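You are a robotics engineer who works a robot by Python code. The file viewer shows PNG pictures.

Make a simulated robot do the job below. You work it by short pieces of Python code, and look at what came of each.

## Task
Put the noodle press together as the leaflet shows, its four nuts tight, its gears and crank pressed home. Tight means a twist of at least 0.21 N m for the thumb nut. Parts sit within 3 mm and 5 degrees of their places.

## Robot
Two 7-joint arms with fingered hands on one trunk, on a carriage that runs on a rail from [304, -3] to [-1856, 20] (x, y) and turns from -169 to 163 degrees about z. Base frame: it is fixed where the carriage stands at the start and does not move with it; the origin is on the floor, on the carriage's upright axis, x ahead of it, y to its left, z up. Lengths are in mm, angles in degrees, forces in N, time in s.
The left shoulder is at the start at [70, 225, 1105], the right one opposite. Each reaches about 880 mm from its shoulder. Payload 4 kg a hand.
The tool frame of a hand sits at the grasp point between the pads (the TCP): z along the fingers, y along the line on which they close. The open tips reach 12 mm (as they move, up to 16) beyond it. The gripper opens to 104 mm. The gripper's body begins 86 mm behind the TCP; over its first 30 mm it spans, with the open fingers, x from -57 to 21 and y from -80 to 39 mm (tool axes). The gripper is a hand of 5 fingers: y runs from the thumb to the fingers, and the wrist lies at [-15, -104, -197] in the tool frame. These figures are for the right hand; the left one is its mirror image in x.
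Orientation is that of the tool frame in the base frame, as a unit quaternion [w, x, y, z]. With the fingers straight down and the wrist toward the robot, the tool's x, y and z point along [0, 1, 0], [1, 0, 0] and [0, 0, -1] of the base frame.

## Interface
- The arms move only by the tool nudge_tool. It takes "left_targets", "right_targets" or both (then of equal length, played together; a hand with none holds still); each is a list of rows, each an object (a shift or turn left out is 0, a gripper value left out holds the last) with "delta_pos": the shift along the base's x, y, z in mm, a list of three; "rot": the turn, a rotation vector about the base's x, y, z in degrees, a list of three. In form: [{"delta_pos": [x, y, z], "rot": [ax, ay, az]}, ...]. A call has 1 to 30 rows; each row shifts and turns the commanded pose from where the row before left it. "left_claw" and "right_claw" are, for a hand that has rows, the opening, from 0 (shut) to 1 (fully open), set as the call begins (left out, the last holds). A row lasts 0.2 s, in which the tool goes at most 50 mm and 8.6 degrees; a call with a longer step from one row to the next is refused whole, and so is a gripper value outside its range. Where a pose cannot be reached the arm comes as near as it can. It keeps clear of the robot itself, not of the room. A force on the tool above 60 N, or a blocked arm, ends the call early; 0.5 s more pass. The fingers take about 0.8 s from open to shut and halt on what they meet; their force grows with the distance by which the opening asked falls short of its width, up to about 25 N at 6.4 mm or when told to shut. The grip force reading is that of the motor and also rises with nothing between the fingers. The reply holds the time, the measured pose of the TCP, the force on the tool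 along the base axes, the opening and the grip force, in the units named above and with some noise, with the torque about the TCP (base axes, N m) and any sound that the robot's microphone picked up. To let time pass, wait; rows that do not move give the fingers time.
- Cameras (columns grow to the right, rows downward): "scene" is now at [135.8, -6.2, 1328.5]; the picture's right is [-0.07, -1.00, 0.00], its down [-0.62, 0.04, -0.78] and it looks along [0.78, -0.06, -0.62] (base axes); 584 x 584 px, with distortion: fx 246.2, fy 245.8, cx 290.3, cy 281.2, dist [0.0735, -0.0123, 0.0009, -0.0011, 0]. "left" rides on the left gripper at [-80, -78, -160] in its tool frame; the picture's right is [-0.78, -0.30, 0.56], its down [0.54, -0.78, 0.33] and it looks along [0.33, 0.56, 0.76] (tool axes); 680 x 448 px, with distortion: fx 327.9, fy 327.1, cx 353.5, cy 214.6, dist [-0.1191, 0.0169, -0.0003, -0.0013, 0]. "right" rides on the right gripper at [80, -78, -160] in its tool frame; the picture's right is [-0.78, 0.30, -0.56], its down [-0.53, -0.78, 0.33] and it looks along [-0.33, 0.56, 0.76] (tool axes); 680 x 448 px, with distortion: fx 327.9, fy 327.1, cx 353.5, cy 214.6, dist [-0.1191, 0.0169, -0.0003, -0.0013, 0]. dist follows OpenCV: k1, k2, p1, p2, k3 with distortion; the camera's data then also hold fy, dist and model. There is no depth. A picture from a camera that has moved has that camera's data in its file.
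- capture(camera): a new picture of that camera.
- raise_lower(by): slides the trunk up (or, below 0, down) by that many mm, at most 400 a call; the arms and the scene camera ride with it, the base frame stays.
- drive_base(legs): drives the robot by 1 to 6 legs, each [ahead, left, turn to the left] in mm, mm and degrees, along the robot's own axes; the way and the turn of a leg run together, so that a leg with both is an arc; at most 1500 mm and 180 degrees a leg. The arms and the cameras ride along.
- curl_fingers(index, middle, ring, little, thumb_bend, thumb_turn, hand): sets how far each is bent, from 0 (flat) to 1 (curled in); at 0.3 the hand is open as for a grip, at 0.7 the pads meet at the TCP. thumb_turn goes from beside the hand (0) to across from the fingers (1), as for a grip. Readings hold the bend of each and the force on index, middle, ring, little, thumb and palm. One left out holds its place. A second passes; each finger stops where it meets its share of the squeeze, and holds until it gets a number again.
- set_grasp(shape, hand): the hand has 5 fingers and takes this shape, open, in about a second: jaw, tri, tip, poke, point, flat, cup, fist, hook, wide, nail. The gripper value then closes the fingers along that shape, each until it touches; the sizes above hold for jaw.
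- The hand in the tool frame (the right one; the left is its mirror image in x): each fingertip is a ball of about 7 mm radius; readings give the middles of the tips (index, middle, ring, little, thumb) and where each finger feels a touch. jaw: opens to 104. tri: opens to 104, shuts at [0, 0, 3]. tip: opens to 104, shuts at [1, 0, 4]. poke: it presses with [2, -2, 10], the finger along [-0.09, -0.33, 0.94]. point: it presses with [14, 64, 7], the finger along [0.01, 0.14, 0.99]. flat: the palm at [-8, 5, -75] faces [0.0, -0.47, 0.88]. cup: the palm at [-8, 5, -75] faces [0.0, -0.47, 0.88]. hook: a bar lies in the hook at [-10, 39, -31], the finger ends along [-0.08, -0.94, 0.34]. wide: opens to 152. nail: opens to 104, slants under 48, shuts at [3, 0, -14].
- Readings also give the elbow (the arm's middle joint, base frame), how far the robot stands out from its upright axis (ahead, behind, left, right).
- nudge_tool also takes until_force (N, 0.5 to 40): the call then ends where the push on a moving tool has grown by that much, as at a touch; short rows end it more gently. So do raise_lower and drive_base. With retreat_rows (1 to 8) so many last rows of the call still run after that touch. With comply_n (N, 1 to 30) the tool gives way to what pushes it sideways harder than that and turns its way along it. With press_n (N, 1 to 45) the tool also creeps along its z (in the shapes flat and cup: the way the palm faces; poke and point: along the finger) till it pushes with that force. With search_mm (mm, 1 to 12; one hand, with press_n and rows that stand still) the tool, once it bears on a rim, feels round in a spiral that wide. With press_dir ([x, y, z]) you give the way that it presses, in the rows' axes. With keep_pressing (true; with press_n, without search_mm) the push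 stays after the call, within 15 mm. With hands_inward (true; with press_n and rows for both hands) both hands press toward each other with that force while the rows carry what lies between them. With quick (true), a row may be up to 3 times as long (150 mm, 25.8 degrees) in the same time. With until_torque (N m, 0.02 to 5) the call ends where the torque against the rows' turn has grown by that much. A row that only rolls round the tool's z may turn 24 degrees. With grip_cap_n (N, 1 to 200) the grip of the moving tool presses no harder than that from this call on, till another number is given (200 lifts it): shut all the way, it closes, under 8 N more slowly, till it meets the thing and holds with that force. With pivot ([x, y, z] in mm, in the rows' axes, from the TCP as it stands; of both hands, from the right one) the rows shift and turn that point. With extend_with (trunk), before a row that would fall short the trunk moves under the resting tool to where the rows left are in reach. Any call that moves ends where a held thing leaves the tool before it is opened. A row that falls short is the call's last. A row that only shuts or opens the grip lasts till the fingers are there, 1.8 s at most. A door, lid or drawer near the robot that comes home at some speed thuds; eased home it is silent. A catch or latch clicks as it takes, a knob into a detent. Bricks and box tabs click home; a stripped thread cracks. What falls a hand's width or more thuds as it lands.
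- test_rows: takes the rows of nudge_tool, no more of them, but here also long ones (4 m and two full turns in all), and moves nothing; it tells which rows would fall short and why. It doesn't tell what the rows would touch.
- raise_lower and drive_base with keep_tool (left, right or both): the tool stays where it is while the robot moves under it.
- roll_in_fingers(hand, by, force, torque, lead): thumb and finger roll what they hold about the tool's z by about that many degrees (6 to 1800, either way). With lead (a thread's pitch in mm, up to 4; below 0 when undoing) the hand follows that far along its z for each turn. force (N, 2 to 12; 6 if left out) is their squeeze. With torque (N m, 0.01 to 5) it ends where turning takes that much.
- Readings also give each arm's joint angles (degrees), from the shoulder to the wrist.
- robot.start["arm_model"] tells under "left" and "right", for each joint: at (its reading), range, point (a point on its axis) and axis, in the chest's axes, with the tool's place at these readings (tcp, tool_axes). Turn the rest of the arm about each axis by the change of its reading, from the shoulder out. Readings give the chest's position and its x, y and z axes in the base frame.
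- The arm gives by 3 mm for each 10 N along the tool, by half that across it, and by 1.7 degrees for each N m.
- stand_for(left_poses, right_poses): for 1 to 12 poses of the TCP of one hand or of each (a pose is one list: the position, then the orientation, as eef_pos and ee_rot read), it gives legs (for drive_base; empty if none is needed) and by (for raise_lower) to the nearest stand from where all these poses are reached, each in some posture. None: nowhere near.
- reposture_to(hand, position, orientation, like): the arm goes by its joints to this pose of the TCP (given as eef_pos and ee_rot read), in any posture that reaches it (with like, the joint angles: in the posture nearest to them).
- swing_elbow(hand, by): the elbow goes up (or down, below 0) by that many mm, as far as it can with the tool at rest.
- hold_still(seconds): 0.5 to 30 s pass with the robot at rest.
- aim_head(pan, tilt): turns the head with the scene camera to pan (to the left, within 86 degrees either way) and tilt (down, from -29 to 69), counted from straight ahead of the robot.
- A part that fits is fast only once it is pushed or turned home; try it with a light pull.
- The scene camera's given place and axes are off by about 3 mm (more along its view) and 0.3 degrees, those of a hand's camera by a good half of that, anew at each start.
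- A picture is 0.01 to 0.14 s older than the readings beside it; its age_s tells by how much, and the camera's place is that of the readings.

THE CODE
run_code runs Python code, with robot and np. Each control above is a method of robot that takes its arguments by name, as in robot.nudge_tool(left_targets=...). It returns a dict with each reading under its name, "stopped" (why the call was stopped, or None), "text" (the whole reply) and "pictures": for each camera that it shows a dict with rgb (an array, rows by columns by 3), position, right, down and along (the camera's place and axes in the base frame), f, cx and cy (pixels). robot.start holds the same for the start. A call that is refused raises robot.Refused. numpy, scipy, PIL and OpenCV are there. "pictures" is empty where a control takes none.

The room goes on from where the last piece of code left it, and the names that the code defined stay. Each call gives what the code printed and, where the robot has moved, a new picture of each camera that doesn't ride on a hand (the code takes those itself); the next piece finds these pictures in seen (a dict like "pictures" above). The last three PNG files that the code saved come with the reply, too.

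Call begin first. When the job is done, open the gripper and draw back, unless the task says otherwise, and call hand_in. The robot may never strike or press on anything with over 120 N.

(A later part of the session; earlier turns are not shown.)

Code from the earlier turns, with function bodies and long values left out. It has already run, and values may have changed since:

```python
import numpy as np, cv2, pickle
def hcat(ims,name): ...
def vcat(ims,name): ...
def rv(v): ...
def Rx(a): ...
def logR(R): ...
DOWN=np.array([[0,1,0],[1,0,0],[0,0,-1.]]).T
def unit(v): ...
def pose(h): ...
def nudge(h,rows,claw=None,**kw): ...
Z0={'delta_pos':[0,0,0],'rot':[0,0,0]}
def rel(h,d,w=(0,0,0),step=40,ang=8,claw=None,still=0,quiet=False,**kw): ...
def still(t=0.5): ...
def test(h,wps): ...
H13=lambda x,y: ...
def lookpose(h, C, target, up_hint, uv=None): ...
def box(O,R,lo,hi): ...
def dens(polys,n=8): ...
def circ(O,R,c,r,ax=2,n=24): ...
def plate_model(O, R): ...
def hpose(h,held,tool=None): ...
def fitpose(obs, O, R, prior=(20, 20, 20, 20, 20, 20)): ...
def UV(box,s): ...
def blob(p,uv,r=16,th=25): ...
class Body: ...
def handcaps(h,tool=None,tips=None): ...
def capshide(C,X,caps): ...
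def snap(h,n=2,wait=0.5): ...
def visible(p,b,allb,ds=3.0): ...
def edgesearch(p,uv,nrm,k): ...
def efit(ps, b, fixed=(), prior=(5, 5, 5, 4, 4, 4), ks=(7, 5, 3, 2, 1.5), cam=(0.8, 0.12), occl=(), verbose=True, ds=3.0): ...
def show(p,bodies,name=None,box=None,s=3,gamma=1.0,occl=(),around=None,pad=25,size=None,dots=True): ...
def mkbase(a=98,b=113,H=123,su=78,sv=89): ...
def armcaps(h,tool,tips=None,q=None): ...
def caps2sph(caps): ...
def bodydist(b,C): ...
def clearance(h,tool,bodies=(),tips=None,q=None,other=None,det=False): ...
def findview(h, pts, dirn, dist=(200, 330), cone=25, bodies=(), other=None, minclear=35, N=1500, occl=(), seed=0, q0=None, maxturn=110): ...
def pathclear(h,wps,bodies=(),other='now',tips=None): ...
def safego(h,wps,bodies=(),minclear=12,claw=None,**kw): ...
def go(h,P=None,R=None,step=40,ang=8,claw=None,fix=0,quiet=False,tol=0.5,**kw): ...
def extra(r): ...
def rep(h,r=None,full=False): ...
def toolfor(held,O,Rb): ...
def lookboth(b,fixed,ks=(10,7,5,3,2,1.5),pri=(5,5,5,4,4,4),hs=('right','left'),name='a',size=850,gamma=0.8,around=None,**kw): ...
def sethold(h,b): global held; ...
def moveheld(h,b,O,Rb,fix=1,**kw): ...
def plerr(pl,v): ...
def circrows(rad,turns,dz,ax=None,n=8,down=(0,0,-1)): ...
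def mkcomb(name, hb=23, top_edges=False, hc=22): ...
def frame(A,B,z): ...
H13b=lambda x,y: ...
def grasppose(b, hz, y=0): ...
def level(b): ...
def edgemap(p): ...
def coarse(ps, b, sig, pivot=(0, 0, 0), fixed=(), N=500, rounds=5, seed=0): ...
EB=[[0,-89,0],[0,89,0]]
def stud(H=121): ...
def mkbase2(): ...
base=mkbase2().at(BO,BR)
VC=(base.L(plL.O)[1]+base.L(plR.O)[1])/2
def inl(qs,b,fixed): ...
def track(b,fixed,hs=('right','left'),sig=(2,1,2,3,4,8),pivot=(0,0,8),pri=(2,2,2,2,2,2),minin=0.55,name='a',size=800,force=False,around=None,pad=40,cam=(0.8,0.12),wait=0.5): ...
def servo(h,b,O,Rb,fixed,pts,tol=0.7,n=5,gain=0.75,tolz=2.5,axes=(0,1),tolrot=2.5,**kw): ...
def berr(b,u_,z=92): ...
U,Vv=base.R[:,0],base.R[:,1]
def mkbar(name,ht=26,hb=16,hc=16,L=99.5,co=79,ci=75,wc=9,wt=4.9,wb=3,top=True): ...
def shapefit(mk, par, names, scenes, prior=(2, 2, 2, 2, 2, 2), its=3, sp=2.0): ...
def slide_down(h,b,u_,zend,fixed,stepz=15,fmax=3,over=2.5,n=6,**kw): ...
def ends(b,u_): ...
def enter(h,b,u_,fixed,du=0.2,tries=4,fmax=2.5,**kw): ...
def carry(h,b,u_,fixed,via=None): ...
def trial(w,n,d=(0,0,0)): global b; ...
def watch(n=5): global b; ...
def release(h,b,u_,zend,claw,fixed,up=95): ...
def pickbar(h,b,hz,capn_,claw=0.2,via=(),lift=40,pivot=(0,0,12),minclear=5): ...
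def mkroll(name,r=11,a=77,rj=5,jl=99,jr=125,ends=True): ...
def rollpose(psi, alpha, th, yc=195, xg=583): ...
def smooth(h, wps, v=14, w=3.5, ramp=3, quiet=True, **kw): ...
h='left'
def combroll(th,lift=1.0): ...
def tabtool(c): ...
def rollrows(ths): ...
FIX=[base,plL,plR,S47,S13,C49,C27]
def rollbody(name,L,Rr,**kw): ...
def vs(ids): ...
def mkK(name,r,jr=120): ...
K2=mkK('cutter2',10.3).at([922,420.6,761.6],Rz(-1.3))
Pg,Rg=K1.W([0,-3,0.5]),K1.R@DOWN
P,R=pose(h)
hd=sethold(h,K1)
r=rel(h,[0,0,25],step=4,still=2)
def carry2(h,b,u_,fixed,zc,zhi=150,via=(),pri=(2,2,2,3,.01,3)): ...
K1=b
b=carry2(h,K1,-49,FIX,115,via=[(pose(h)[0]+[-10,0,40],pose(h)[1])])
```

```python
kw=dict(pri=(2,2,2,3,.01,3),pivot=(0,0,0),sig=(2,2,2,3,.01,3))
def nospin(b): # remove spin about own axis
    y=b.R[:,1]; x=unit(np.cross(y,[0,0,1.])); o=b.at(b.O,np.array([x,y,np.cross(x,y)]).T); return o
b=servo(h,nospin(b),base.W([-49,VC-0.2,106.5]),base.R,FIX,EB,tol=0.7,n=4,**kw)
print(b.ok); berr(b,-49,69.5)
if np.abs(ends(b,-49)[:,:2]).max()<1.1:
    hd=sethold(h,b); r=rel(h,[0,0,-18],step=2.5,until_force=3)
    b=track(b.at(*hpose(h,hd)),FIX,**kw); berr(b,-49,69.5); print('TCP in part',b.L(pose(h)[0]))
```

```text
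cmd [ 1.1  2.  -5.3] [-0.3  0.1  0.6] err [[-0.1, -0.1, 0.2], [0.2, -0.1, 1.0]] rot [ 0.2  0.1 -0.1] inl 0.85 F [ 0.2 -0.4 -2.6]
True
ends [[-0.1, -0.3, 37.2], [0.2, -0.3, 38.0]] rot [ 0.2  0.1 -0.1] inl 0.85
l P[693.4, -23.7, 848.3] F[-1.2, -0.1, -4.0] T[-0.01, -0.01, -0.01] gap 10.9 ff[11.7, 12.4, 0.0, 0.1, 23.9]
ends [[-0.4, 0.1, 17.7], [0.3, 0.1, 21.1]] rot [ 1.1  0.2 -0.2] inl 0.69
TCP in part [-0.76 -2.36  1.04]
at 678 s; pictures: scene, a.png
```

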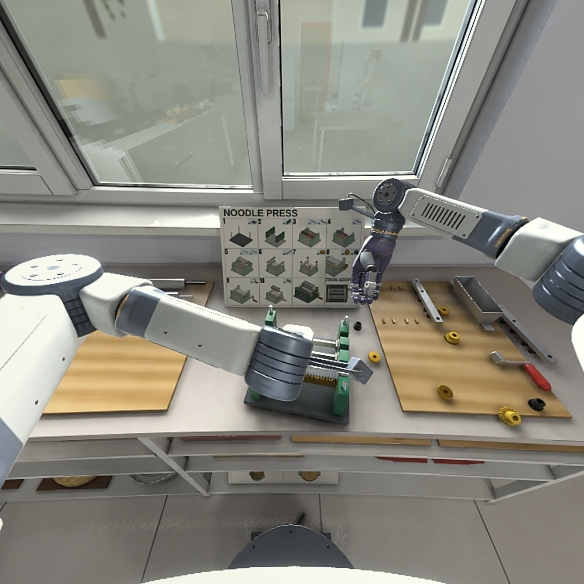

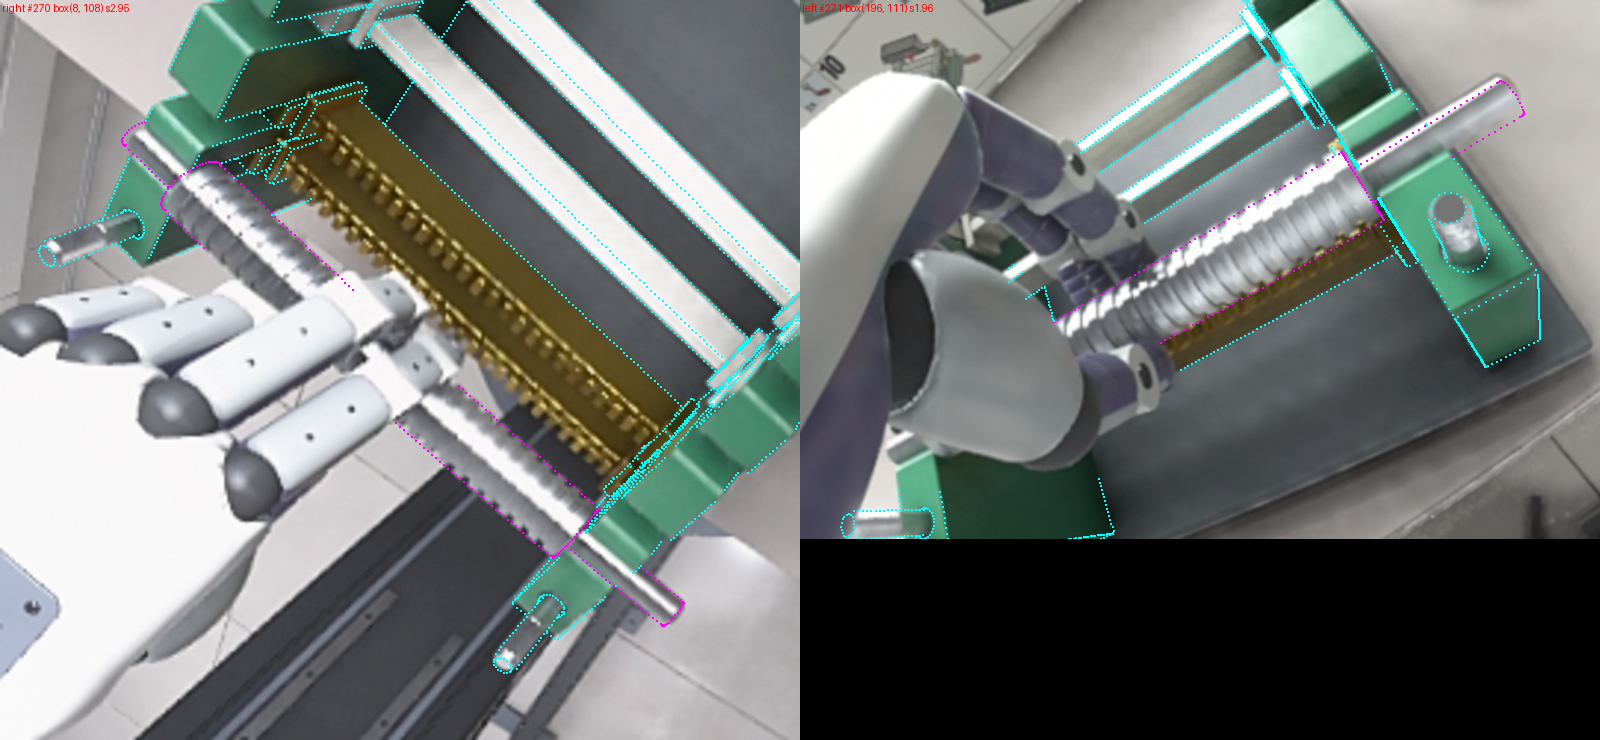

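```python
hd=sethold(h,b); r=rel(h,[0,0,-22],step=2,until_force=3)
b=track(b.at(*hpose(h,hd)),FIX,name='b',**kw); berr(b,-49,69.5); print('TCP in part',b.L(pose(h)[0]))
if base.L(b.O)[2]<76:
    r=nudge(h,[Z0]*3,claw=0.25); rep(h,r)
    r=rel(h,[0,0,25],step=4,quiet=True,until_force=4); rep(h,r)
    if not r['stopped']:
        rel(h,[0,0,40],step=15,quiet=True)
        b=track(b.at(base.W([-49,VC,69.5]),base.R),FIX,pri=(1,1,2,1,.01,.5),pivot=(0,0,0),sig=(1,1,2,1,.01,1)); berr(b,-49,69.5)
```

```text
l P[693.4, -24.4, 832.7] F[1.0, 0.6, -2.3] T[-0.05, -0.02, -0.02] gap 10.9 ff[12.1, 12.4, 0.0, 0.1, 23.8]
   STOP=stopped in row 10 (left hand) by asked force :: 
ends [[1.0, -1.5, 2.7], [-0.6, -1.5, 2.5]] rot [-0.1  0.2  0.5] inl 0.63
TCP in part [-0.98 -1.26  2.01]
l P[693.4, -24.5, 832.6] F[0.4, 0.3, 0.1] T[0.01, -0.03, -0.02] gap 26.9 ff[0.0, 0.1, 0.0, 0.0, 0.0]
l P[694.2, -25.5, 857.8] F[0.6, -0.1, 0.0] T[0.0, -0.02, 0.03] gap 26.9 ff[0.1, 0.0, 0.0, 0.1, 0.0]
ends [[0.0, -0.9, -0.1], [-0.1, -0.9, 1.4]] rot [ 0.5 -0.   0.1] inl 0.76
at 686 s; pictures: scene, b.png, a.png
```

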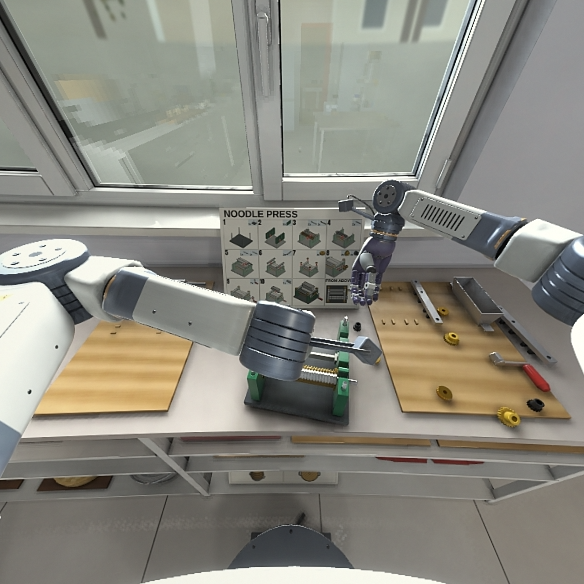

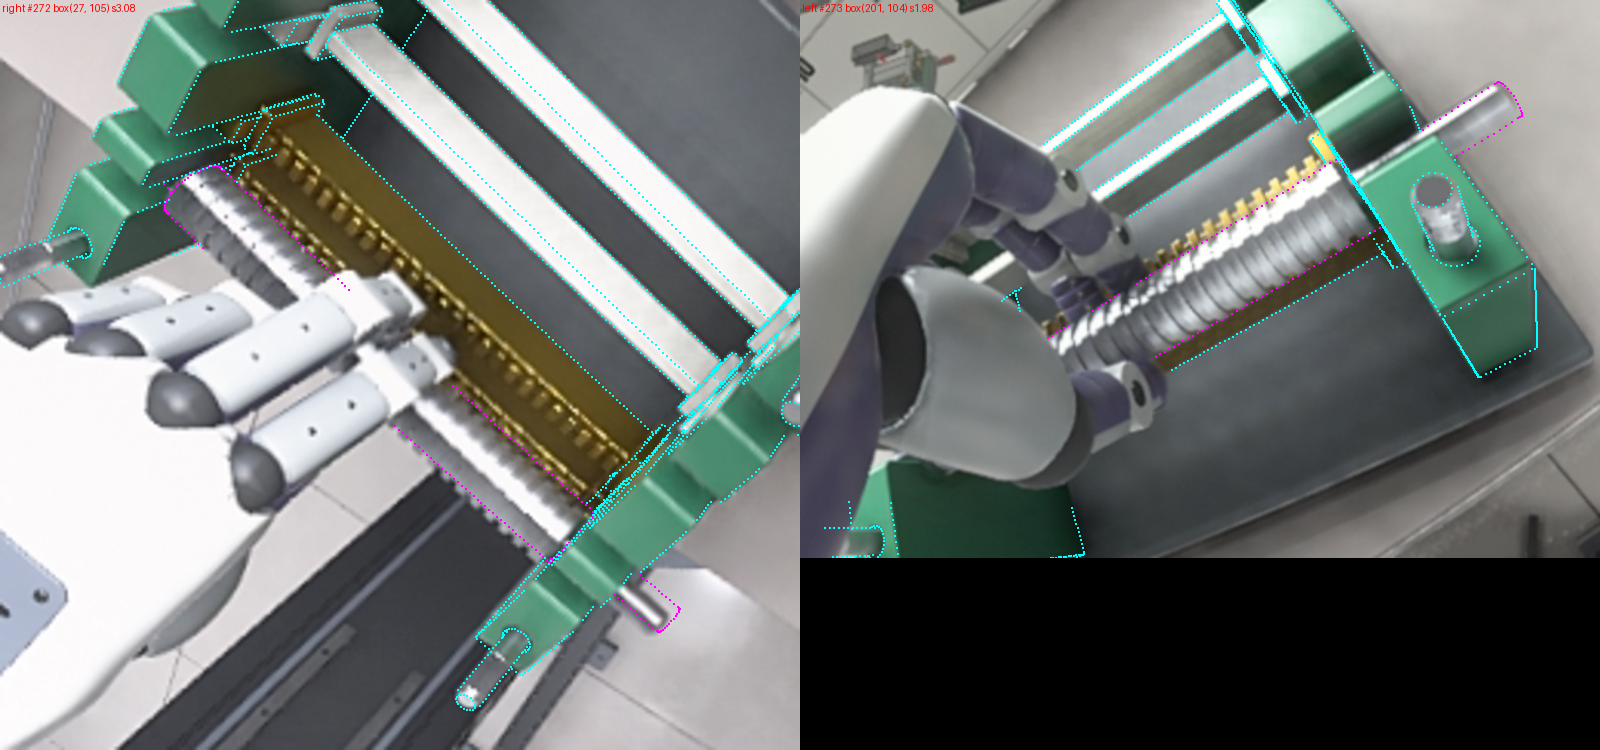

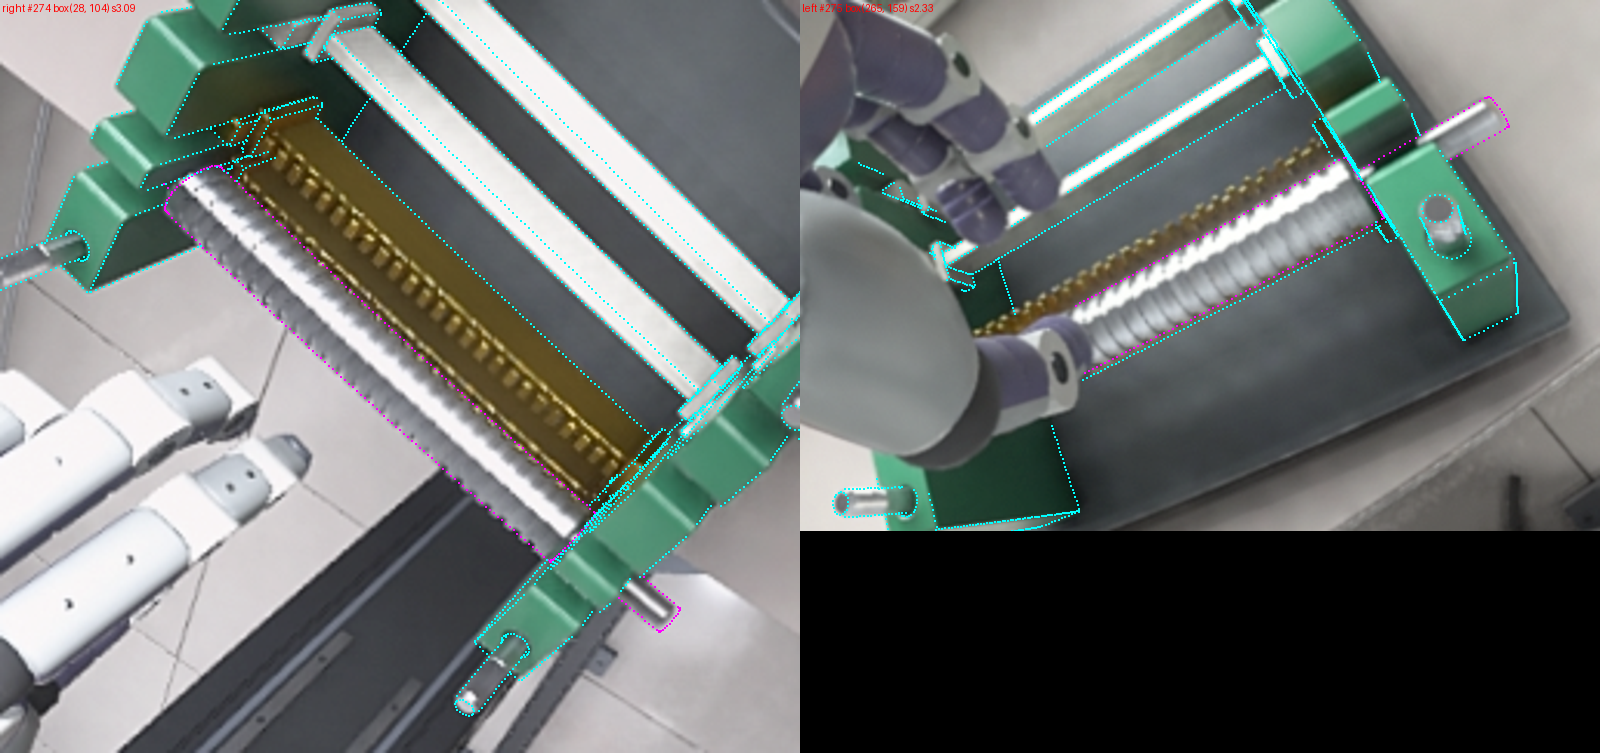

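```python
K49=nospin(b); FIX=FIX+[K49]
def pickroll(h,K,claw,zg,yc=-3,dx=-1.0,cap=24,wps=()):
    Pg,Rg=K.W([dx,yc,0]),K.R@DOWN
    wps=list(wps)+[(Pg+[0,0,90],Rg)]
    c,e=pathclear(h,wps,FIX); assert c>5
    t=test(h,wps+[(Pg,Rg)]); assert 'every row' in t,t
    for w in wps: go(h,*w,claw=claw,quiet=True)
    go(h,Pg+[0,0,38],Rg,step=15,quiet=True)
    b=track(K,[],hs=(h,),pri=(2,2,0.5,.1,.01,1),name='b',size=900); print(b.O,logR(b.R),'%.2f'%b.score,b.L(pose(h)[0])); assert b.score>.5
    K=level(b); Pg,Rg=K.W([dx,yc,0]),K.R@DOWN; Pg[2]=zg
    r=go(h,Pg+[0,0,24],Rg,step=6,quiet=True,until_force=4); r=go(h,Pg+[0,0,8],Rg,step=4,quiet=True,until_force=4)
    r=go(h,Pg,Rg,step=2,until_force=4); print(K.L(pose(h)[0]))
    return K
def liftroll(h,K,cap=24,lift=25):
    r=nudge(h,[Z0]*4,claw=0,grip_cap_n=cap); rep(h,r,True)
    hd=sethold(h,K); r=rel(h,[0,0,lift],step=4,still=3)
    b=track(K.at(*hpose(h,hd)),[],hs=(h,),pri=(1,2,2,3,.01,3),size=900,pivot=(0,0,0),sig=(1,1,2,3,.01,2)); print('TCP in part',b.L(pose(h)[0]),logR(b.R),'%.2f'%b.score); return b
P,R=pose(h)
K2=pickroll(h,K2,0.28,761.5,wps=[(P+[0,0,20],R),(P+[30,200,20],R)])
if pose(h)[0][2]<764.2: K2h=liftroll(h,K2)
```

```text
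path {'cutter': 59.6, 'base': 28.1, 'plate': 55.3, 'leftparts': 52.8} ikerr 3.4 q [ 78.  69. -84.  89.  70. -50.  26.]
[923.23 420.29 761.59] [ 0.   -0.   -0.89] 0.85 [-2.9  -1.74 37.81]
l P[921.0, 417.3, 762.2] F[-1.5, 0.9, 2.3] T[0.01, -0.09, 0.01] gap 28.6 ff[0.0, 2.0, 0.0, 0.1, 0.0]
[-2.18 -3.03  0.61]
l P[922.8, 417.7, 762.2] F[0.8, -0.3, 0.5] T[-0.04, -0.07, -0.01] gap 14.9 ff[14.6, 10.2, 0.1, 0.0, 21.8]
   j[72.1, 65.1, -90.7, 83.7, 65.8, -38.3, 29.9] z[0.003, -0.0, -1.0] y[1.0, -0.02, 0.003] elbow[526.3, 516.2, 1058.6]
   tips[[-9.2, 15.1, 3.8], [9.4, 13.9, 3.2], [25.5, -6.9, -62.9], [36.6, -7.0, -67.5], [0.2, -14.6, 1.9]]
l P[924.3, 418.0, 785.1] F[0.5, 0.3, -3.4] T[0.02, 0.0, -0.03] gap 14.4 ff[11.3, 10.2, 0.0, 0.1, 21.4]
TCP in part [-0.35 -3.96 -0.1 ] [ 0.82  0.16 -1.27] 0.88
at 700 s; pictures: scene, b.png, a.png
```

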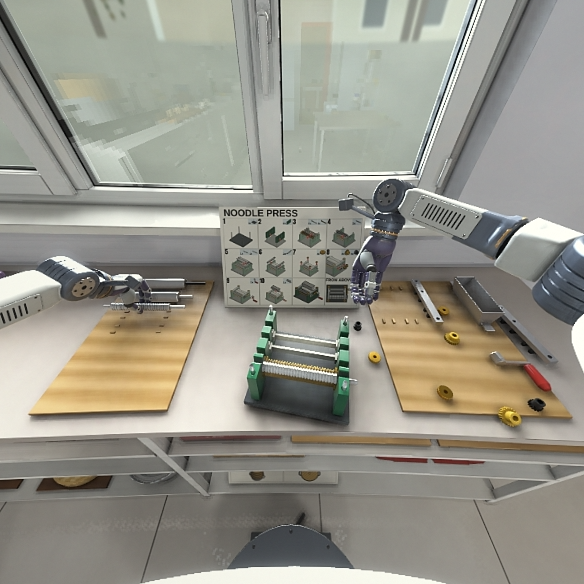

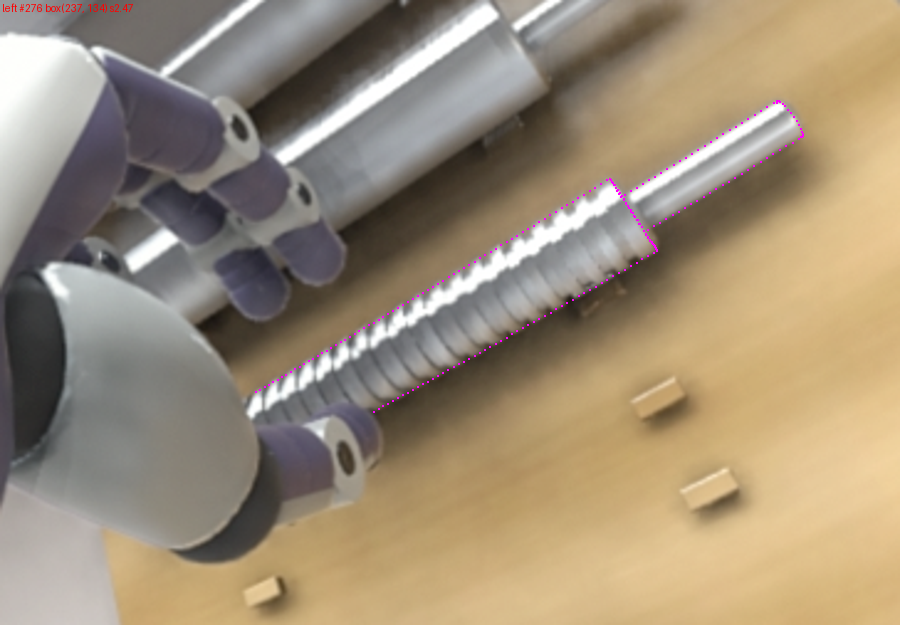

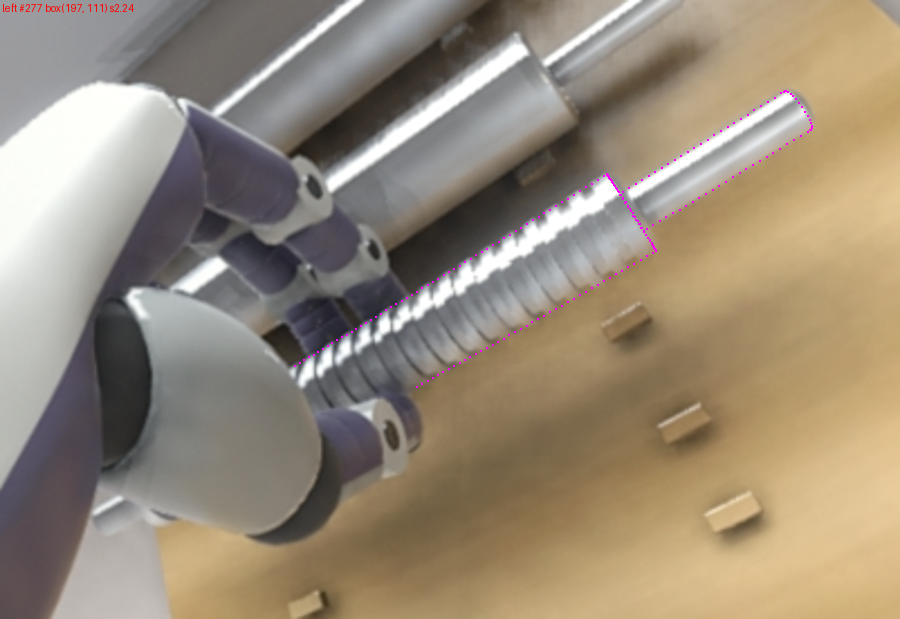

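```python
b=carry2(h,nospin(K2h),-27,FIX,113,via=[(pose(h)[0]+[-15,0,40],pose(h)[1])])
b=servo(h,nospin(b),base.W([-27,VC-0.2,106.5]),base.R,FIX,EB,tol=0.7,n=4,**kw)
print(b.ok); berr(b,-27,69.5)
if np.abs(ends(b,-27)[:,:2]).max()<1.1:
    hd=sethold(h,b); r=rel(h,[0,0,-12],step=2.5,until_force=3)
    b=track(b.at(*hpose(h,hd)),FIX,**kw); berr(b,-27,69.5); print('TCP in part',b.L(pose(h)[0])); rep(h,full=True)
    P,R=pose(h)
    for a in (10,20,30): print(a,test(h,[(P,rv(Vv*a)@R)])[:120])
```

```text
path {'room': 50.6, 'leftparts': 6.6, 'base': 34.0, 'plate': 45.7, 'cutter': 21.2, 'scraper': 51.6, 'comb': 44.2} ikerr 0.0 q [ 82.  20. -91. 128.  45. -95.  95.]
l P[715.1, -32.5, 871.3] F[-0.5, 0.0, -2.7] T[0.01, -0.02, -0.01] gap 13.0 ff[10.8, 10.9, 0.1, 0.0, 21.5]
ends [[-1.6, -2.5, 40.1], [1.1, -2.5, 42.3]] rot [ 0.7  0.  -0.9] inl 0.64
TCP in part [ 0.15 -4.18  2.16]
cmd [ 0.6  2.  -3.7] [-0.6  0.1  0.8] err [[-0.1, 0.9, 0.4], [-0.5, 0.9, 0.2]] rot [-0.1 -0.1  0.1] inl 0.65 F [-0.4 -0.5 -4.8]
cmd [ 0.1 -0.7 -0.2] [ 0.1  0.  -0.1] err [[0.1, 0.1, 0.5], [-1.1, 0.1, -0.5]] rot [-0.3 -0.1  0.4] inl 0.73 F [-0.3  0.5 -2.7]
cmd [ 0.3 -0.2  0. ] [ 0.2  0.  -0.3] err [[1.9, 0.3, -5.8], [0.1, 0.3, -1.6]] rot [1.3 0.1 0.6] inl 0.60 F [-0.4  0.  -4.3]
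cmd [-0.8  0.   2.8] [-1.   0.1 -0.4] err [[1.2, -0.5, 1.7], [0.9, -0.5, 2.0]] rot [0.1 0.3 0.1] inl 0.68 F [ 0.1 -0.7 -3.5]
False
ends [[1.2, -0.7, 38.7], [0.9, -0.7, 39.0]] rot [0.1 0.3 0.1] inl 0.68
at 718 s; pictures: scene, a.png
```

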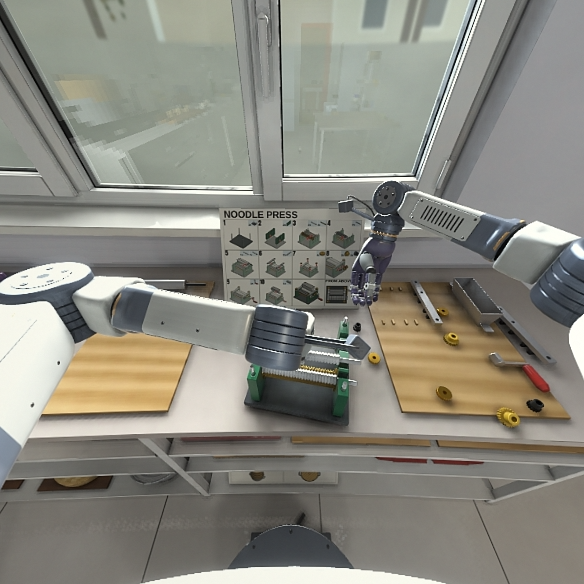

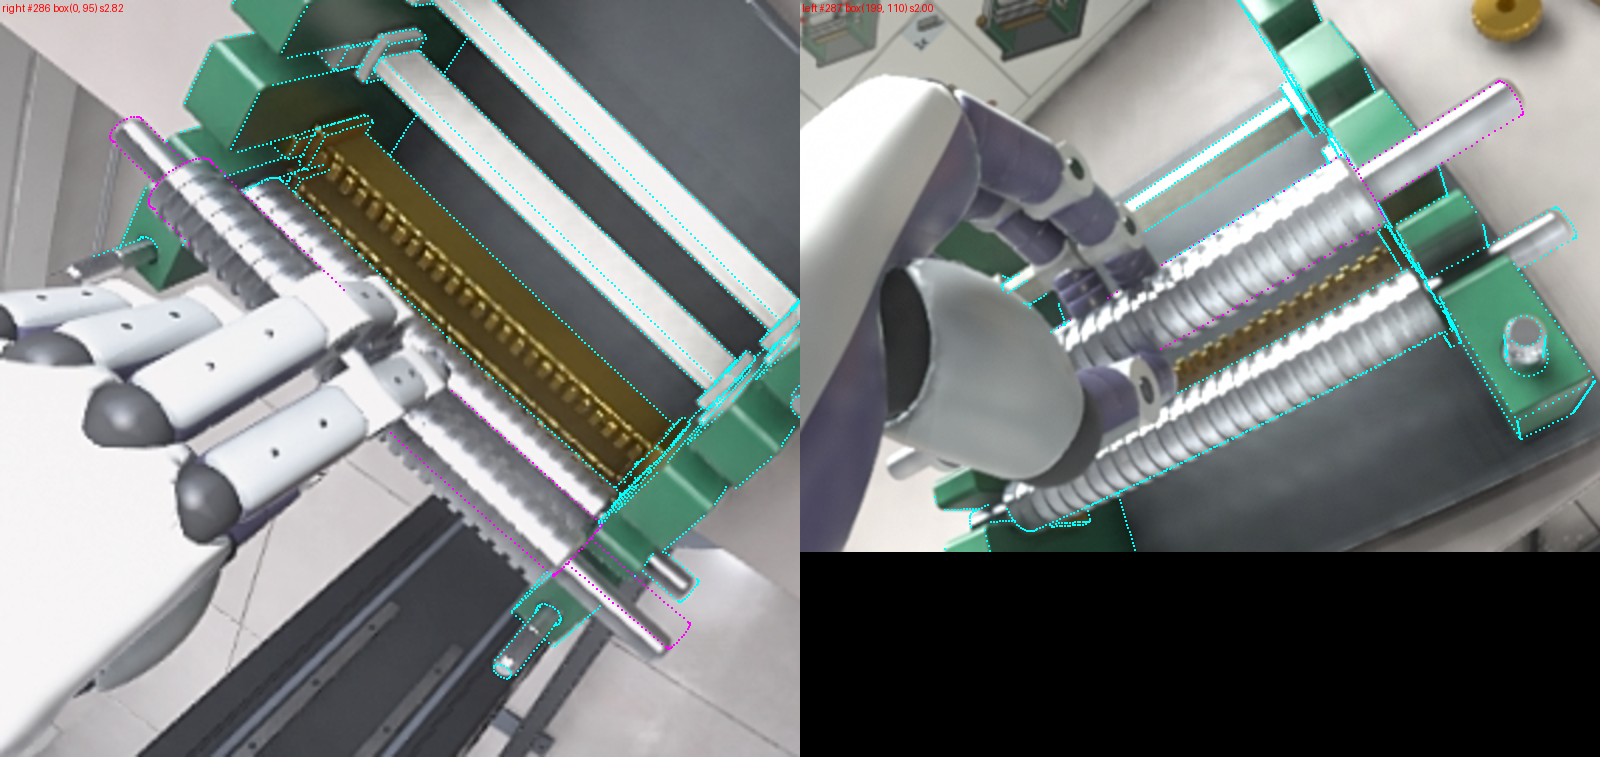

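```python
P,R=pose(h)
b0=b.at(P-R@DOWN.T@np.array([0,-4,1.5]),R@DOWN.T@Rx(0.8))
kw2=dict(pri=(0.7,1.5,0.7,0.6,.01,1),pivot=(0,0,0),sig=(1,1,1,1,.01,1),minin=0.3)
b=track(nospin(b0),FIX,**kw2); berr(b,-27,69.5); print('TCP in part',b.L(pose(h)[0]))
```

```text
ends [[-1.2, 0.9, 43.5], [0.7, 0.9, 39.7]] rot [-1.2 -0.  -0.6] inl 0.64
TCP in part [-0.16 -3.92  2.15]
at 718 s; pictures: scene, a.png
```

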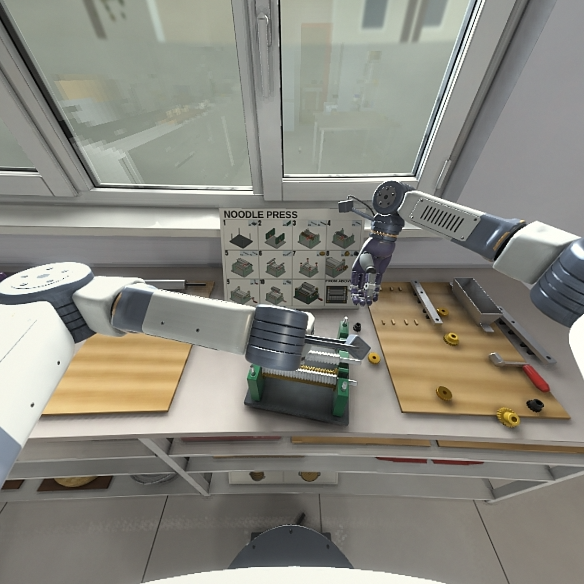

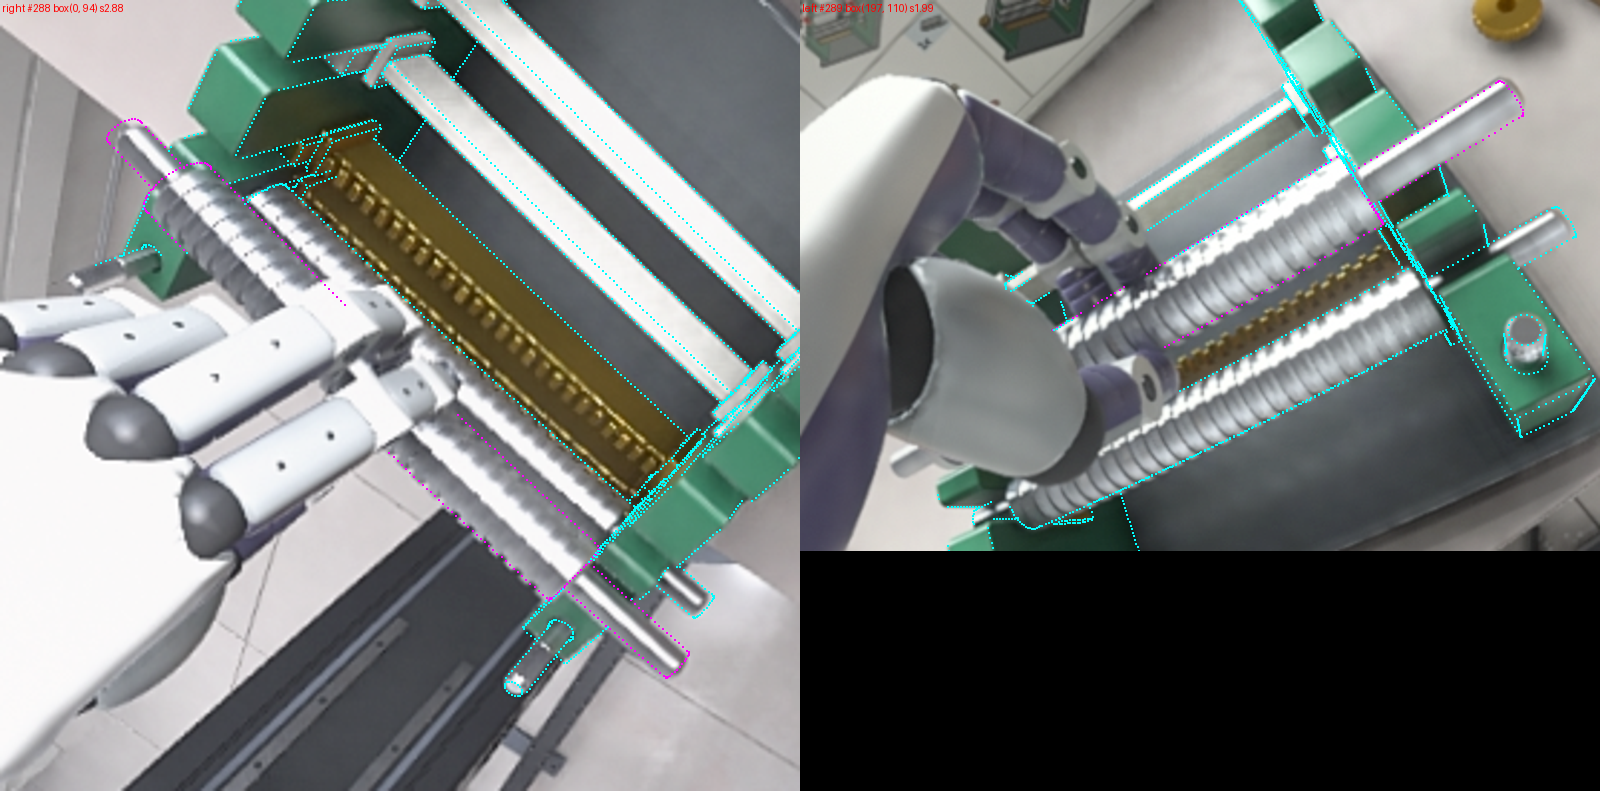

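```python
b=servo(h,nospin(b),base.W([-27,VC-0.2,105.5]),base.R,FIX,EB,tol=0.8,n=2,**kw2)
print(b.ok); berr(b,-27,69.5)
if np.abs(ends(b,-27)[:,:2]).max()<1.3:
    hd=sethold(h,b); r=rel(h,[0,0,-12],step=2.5,until_force=3)
    b=track(b.at(*hpose(h,hd)),FIX,**kw2); berr(b,-27,69.5); print('TCP in part',b.L(pose(h)[0])); rep(h,full=True)
    P,R=pose(h)
    for a in (10,20,30): print(a,test(h,[(P,rv(Vv*a)@R)])[:120])
```

```text
cmd [ 0.  -1.1 -5.1] [ 1.1 -0.2  0.5] err [[-0.0, 0.7, 1.9], [-1.8, 0.6, -2.0]] rot [-1.3 -0.2  0.6] inl 0.78 F [ 0.3 -0.1 -3.5]
cmd [ 0.6 -0.6 -0. ] [ 1.  -0.  -0.4] err [[-0.9, -0.0, 0.3], [-0.7, -0.1, -1.6]] rot [-0.6  0.  -0. ] inl 0.83 F [-0.1 -1.1 -2.8]
False
ends [[-0.9, -0.2, 36.3], [-0.7, -0.3, 34.4]] rot [-0.6  0.  -0. ] inl 0.83
l P[715.5, -29.1, 854.0] F[1.0, 1.1, -2.1] T[-0.07, 0.02, 0.03] gap 12.9 ff[11.8, 10.2, 0.0, 0.0, 21.4]
ends [[-0.1, 0.4, 24.6], [-0.8, 0.4, 22.0]] rot [-0.8 -0.1  0.2] inl 0.48
TCP in part [ 0.19 -3.72  2.53]
l P[715.4, -29.1, 854.0] F[0.5, 1.8, -3.0] T[-0.06, 0.0, 0.04] gap 12.9 ff[11.8, 10.2, 0.1, 0.0, 21.4]
   j[78.7, 20.1, -92.1, 126.5, 41.1, -94.7, 94.2] z[-0.002, -0.004, -1.0] y[0.983, -0.183, -0.001] elbow[687.3, 317.8, 1047.6]
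   tips[[-9.1, 13.6, 4.0], [8.6, 13.8, 3.9], [25.7, -5.1, -65.8], [37.6, -6.5, -71.7], [0.1, -16.9, 2.5]]
10 every row is in reach
left fingertips at the last pose, as now bent (base frame): [[727.0, -42.0, 848.0], [730.0, -24.0,
20 every row is in reach
left fingertips at the last pose, as now bent (base frame): [[725.0, -41.0, 846.0], [729.0, -24.0,
30 every row is in reach
left fingertips at the last pose, as now bent (base frame): [[724.0, -41.0, 844.0], [727.0, -23.0,
at 723 s; pictures: scene, a.png
```

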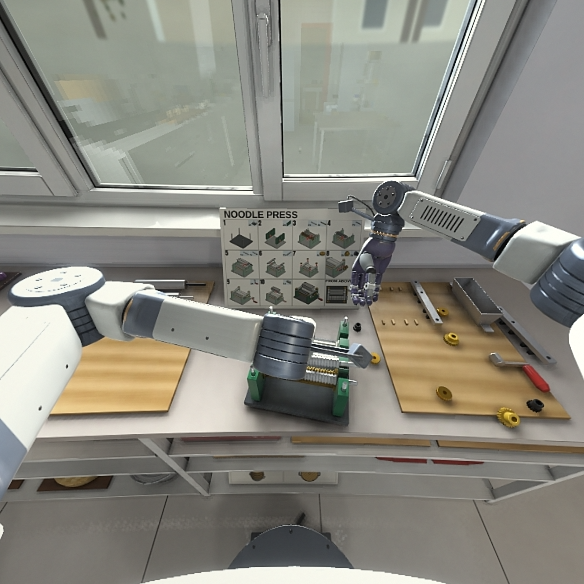

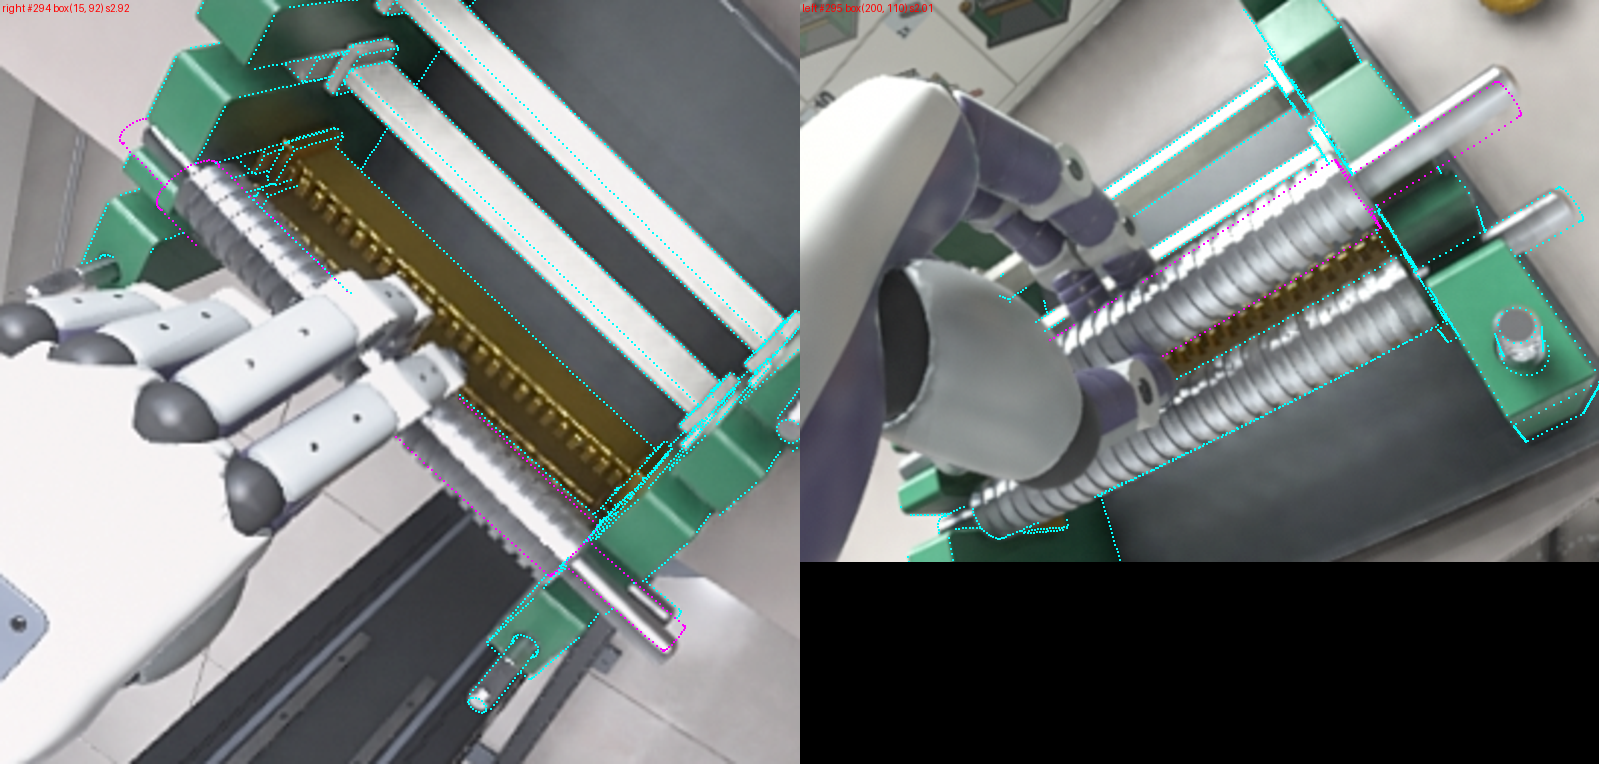

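```python
b0=b.at(b.O,b.R@Rx(-3))
b=track(b0,FIX,pri=(1,1.5,1,2,.01,1.5),pivot=(0,0,0),sig=(1,1,1,2,.01,1),minin=0.3,name=None); berr(b,-27,69.5); print('TCP in part',b.L(pose(h)[0]))
ar=base.W([[-27,-70,92],[-27,-125,100],[-45,-90,92],[-10,-90,92]]); al=base.W([[-27,60,92],[-27,105,92],[-45,90,92],[-10,90,92]])
vcat([hcat([show(q,[b]+FIX,around=a_,size=600,pad=15,dots=d_) for q,a_ in ((b.qs[0],ar),(b.qs[1],ar),(b.qs[0],al))],None) for d_ in (True,False)],'a')
```

```text
ends [[0.2, -0.3, 29.7], [-2.0, -0.9, 16.0]] rot [-4.4 -0.1  0.7] inl 0.73
TCP in part [ 0.71 -2.88  2.92]
at 723 s; pictures: scene, a.png
```

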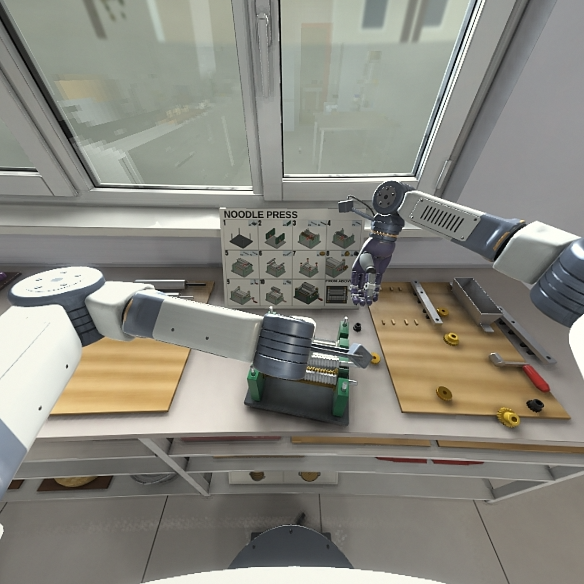

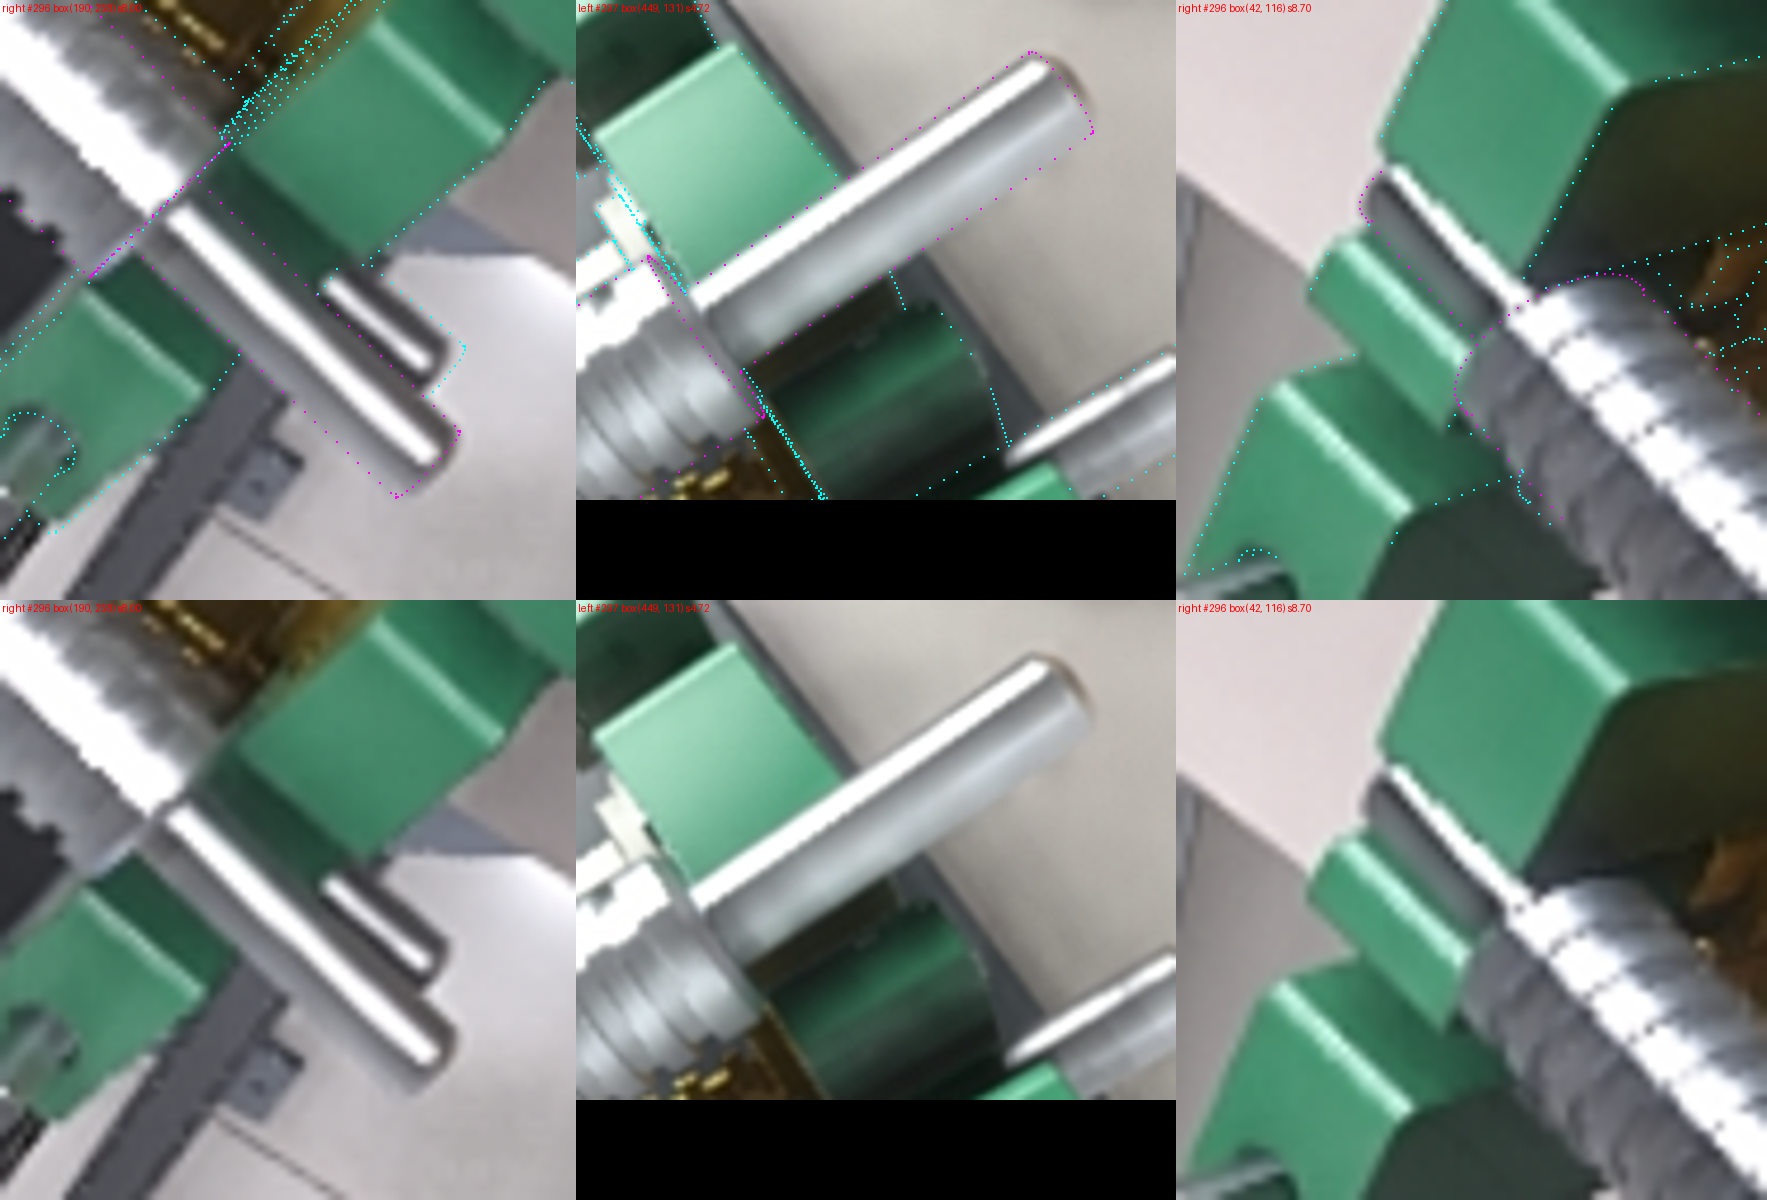

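```python
kw3=dict(pri=(1,1.5,1,2,.01,1.2),pivot=(0,0,0),sig=(1,1,1,2,.01,1),minin=0.55)
hd=sethold(h,b)
r=rel(h,Vv*1.4+U*0.6+[0,0,0.5],step=0.8,until_force=5)
r=rel(h,[0,0,0],U*3.0,ang=1,until_force=4)
b=track(b.at(*hpose(h,hd)),FIX,**kw3); berr(b,-27,69.5); print('TCP in part',b.L(pose(h)[0]))
```

```text
l P[716.2, -29.1, 854.8] F[0.2, -0.2, -3.3] T[-0.03, -0.01, 0.0] gap 12.9 ff[11.1, 10.7, 0.0, 0.0, 21.6]
l P[715.5, -30.0, 853.8] F[-0.8, 0.1, -3.5] T[0.03, -0.01, -0.01] gap 12.9 ff[11.2, 10.6, 0.0, 0.0, 21.5]
ends [[-0.4, -0.3, 20.8], [0.5, -0.3, 24.4]] rot [ 1.2  0.1 -0.3] inl 0.72
TCP in part [ 0.35 -3.47  3.34]
at 726 s; pictures: scene, a.png
```

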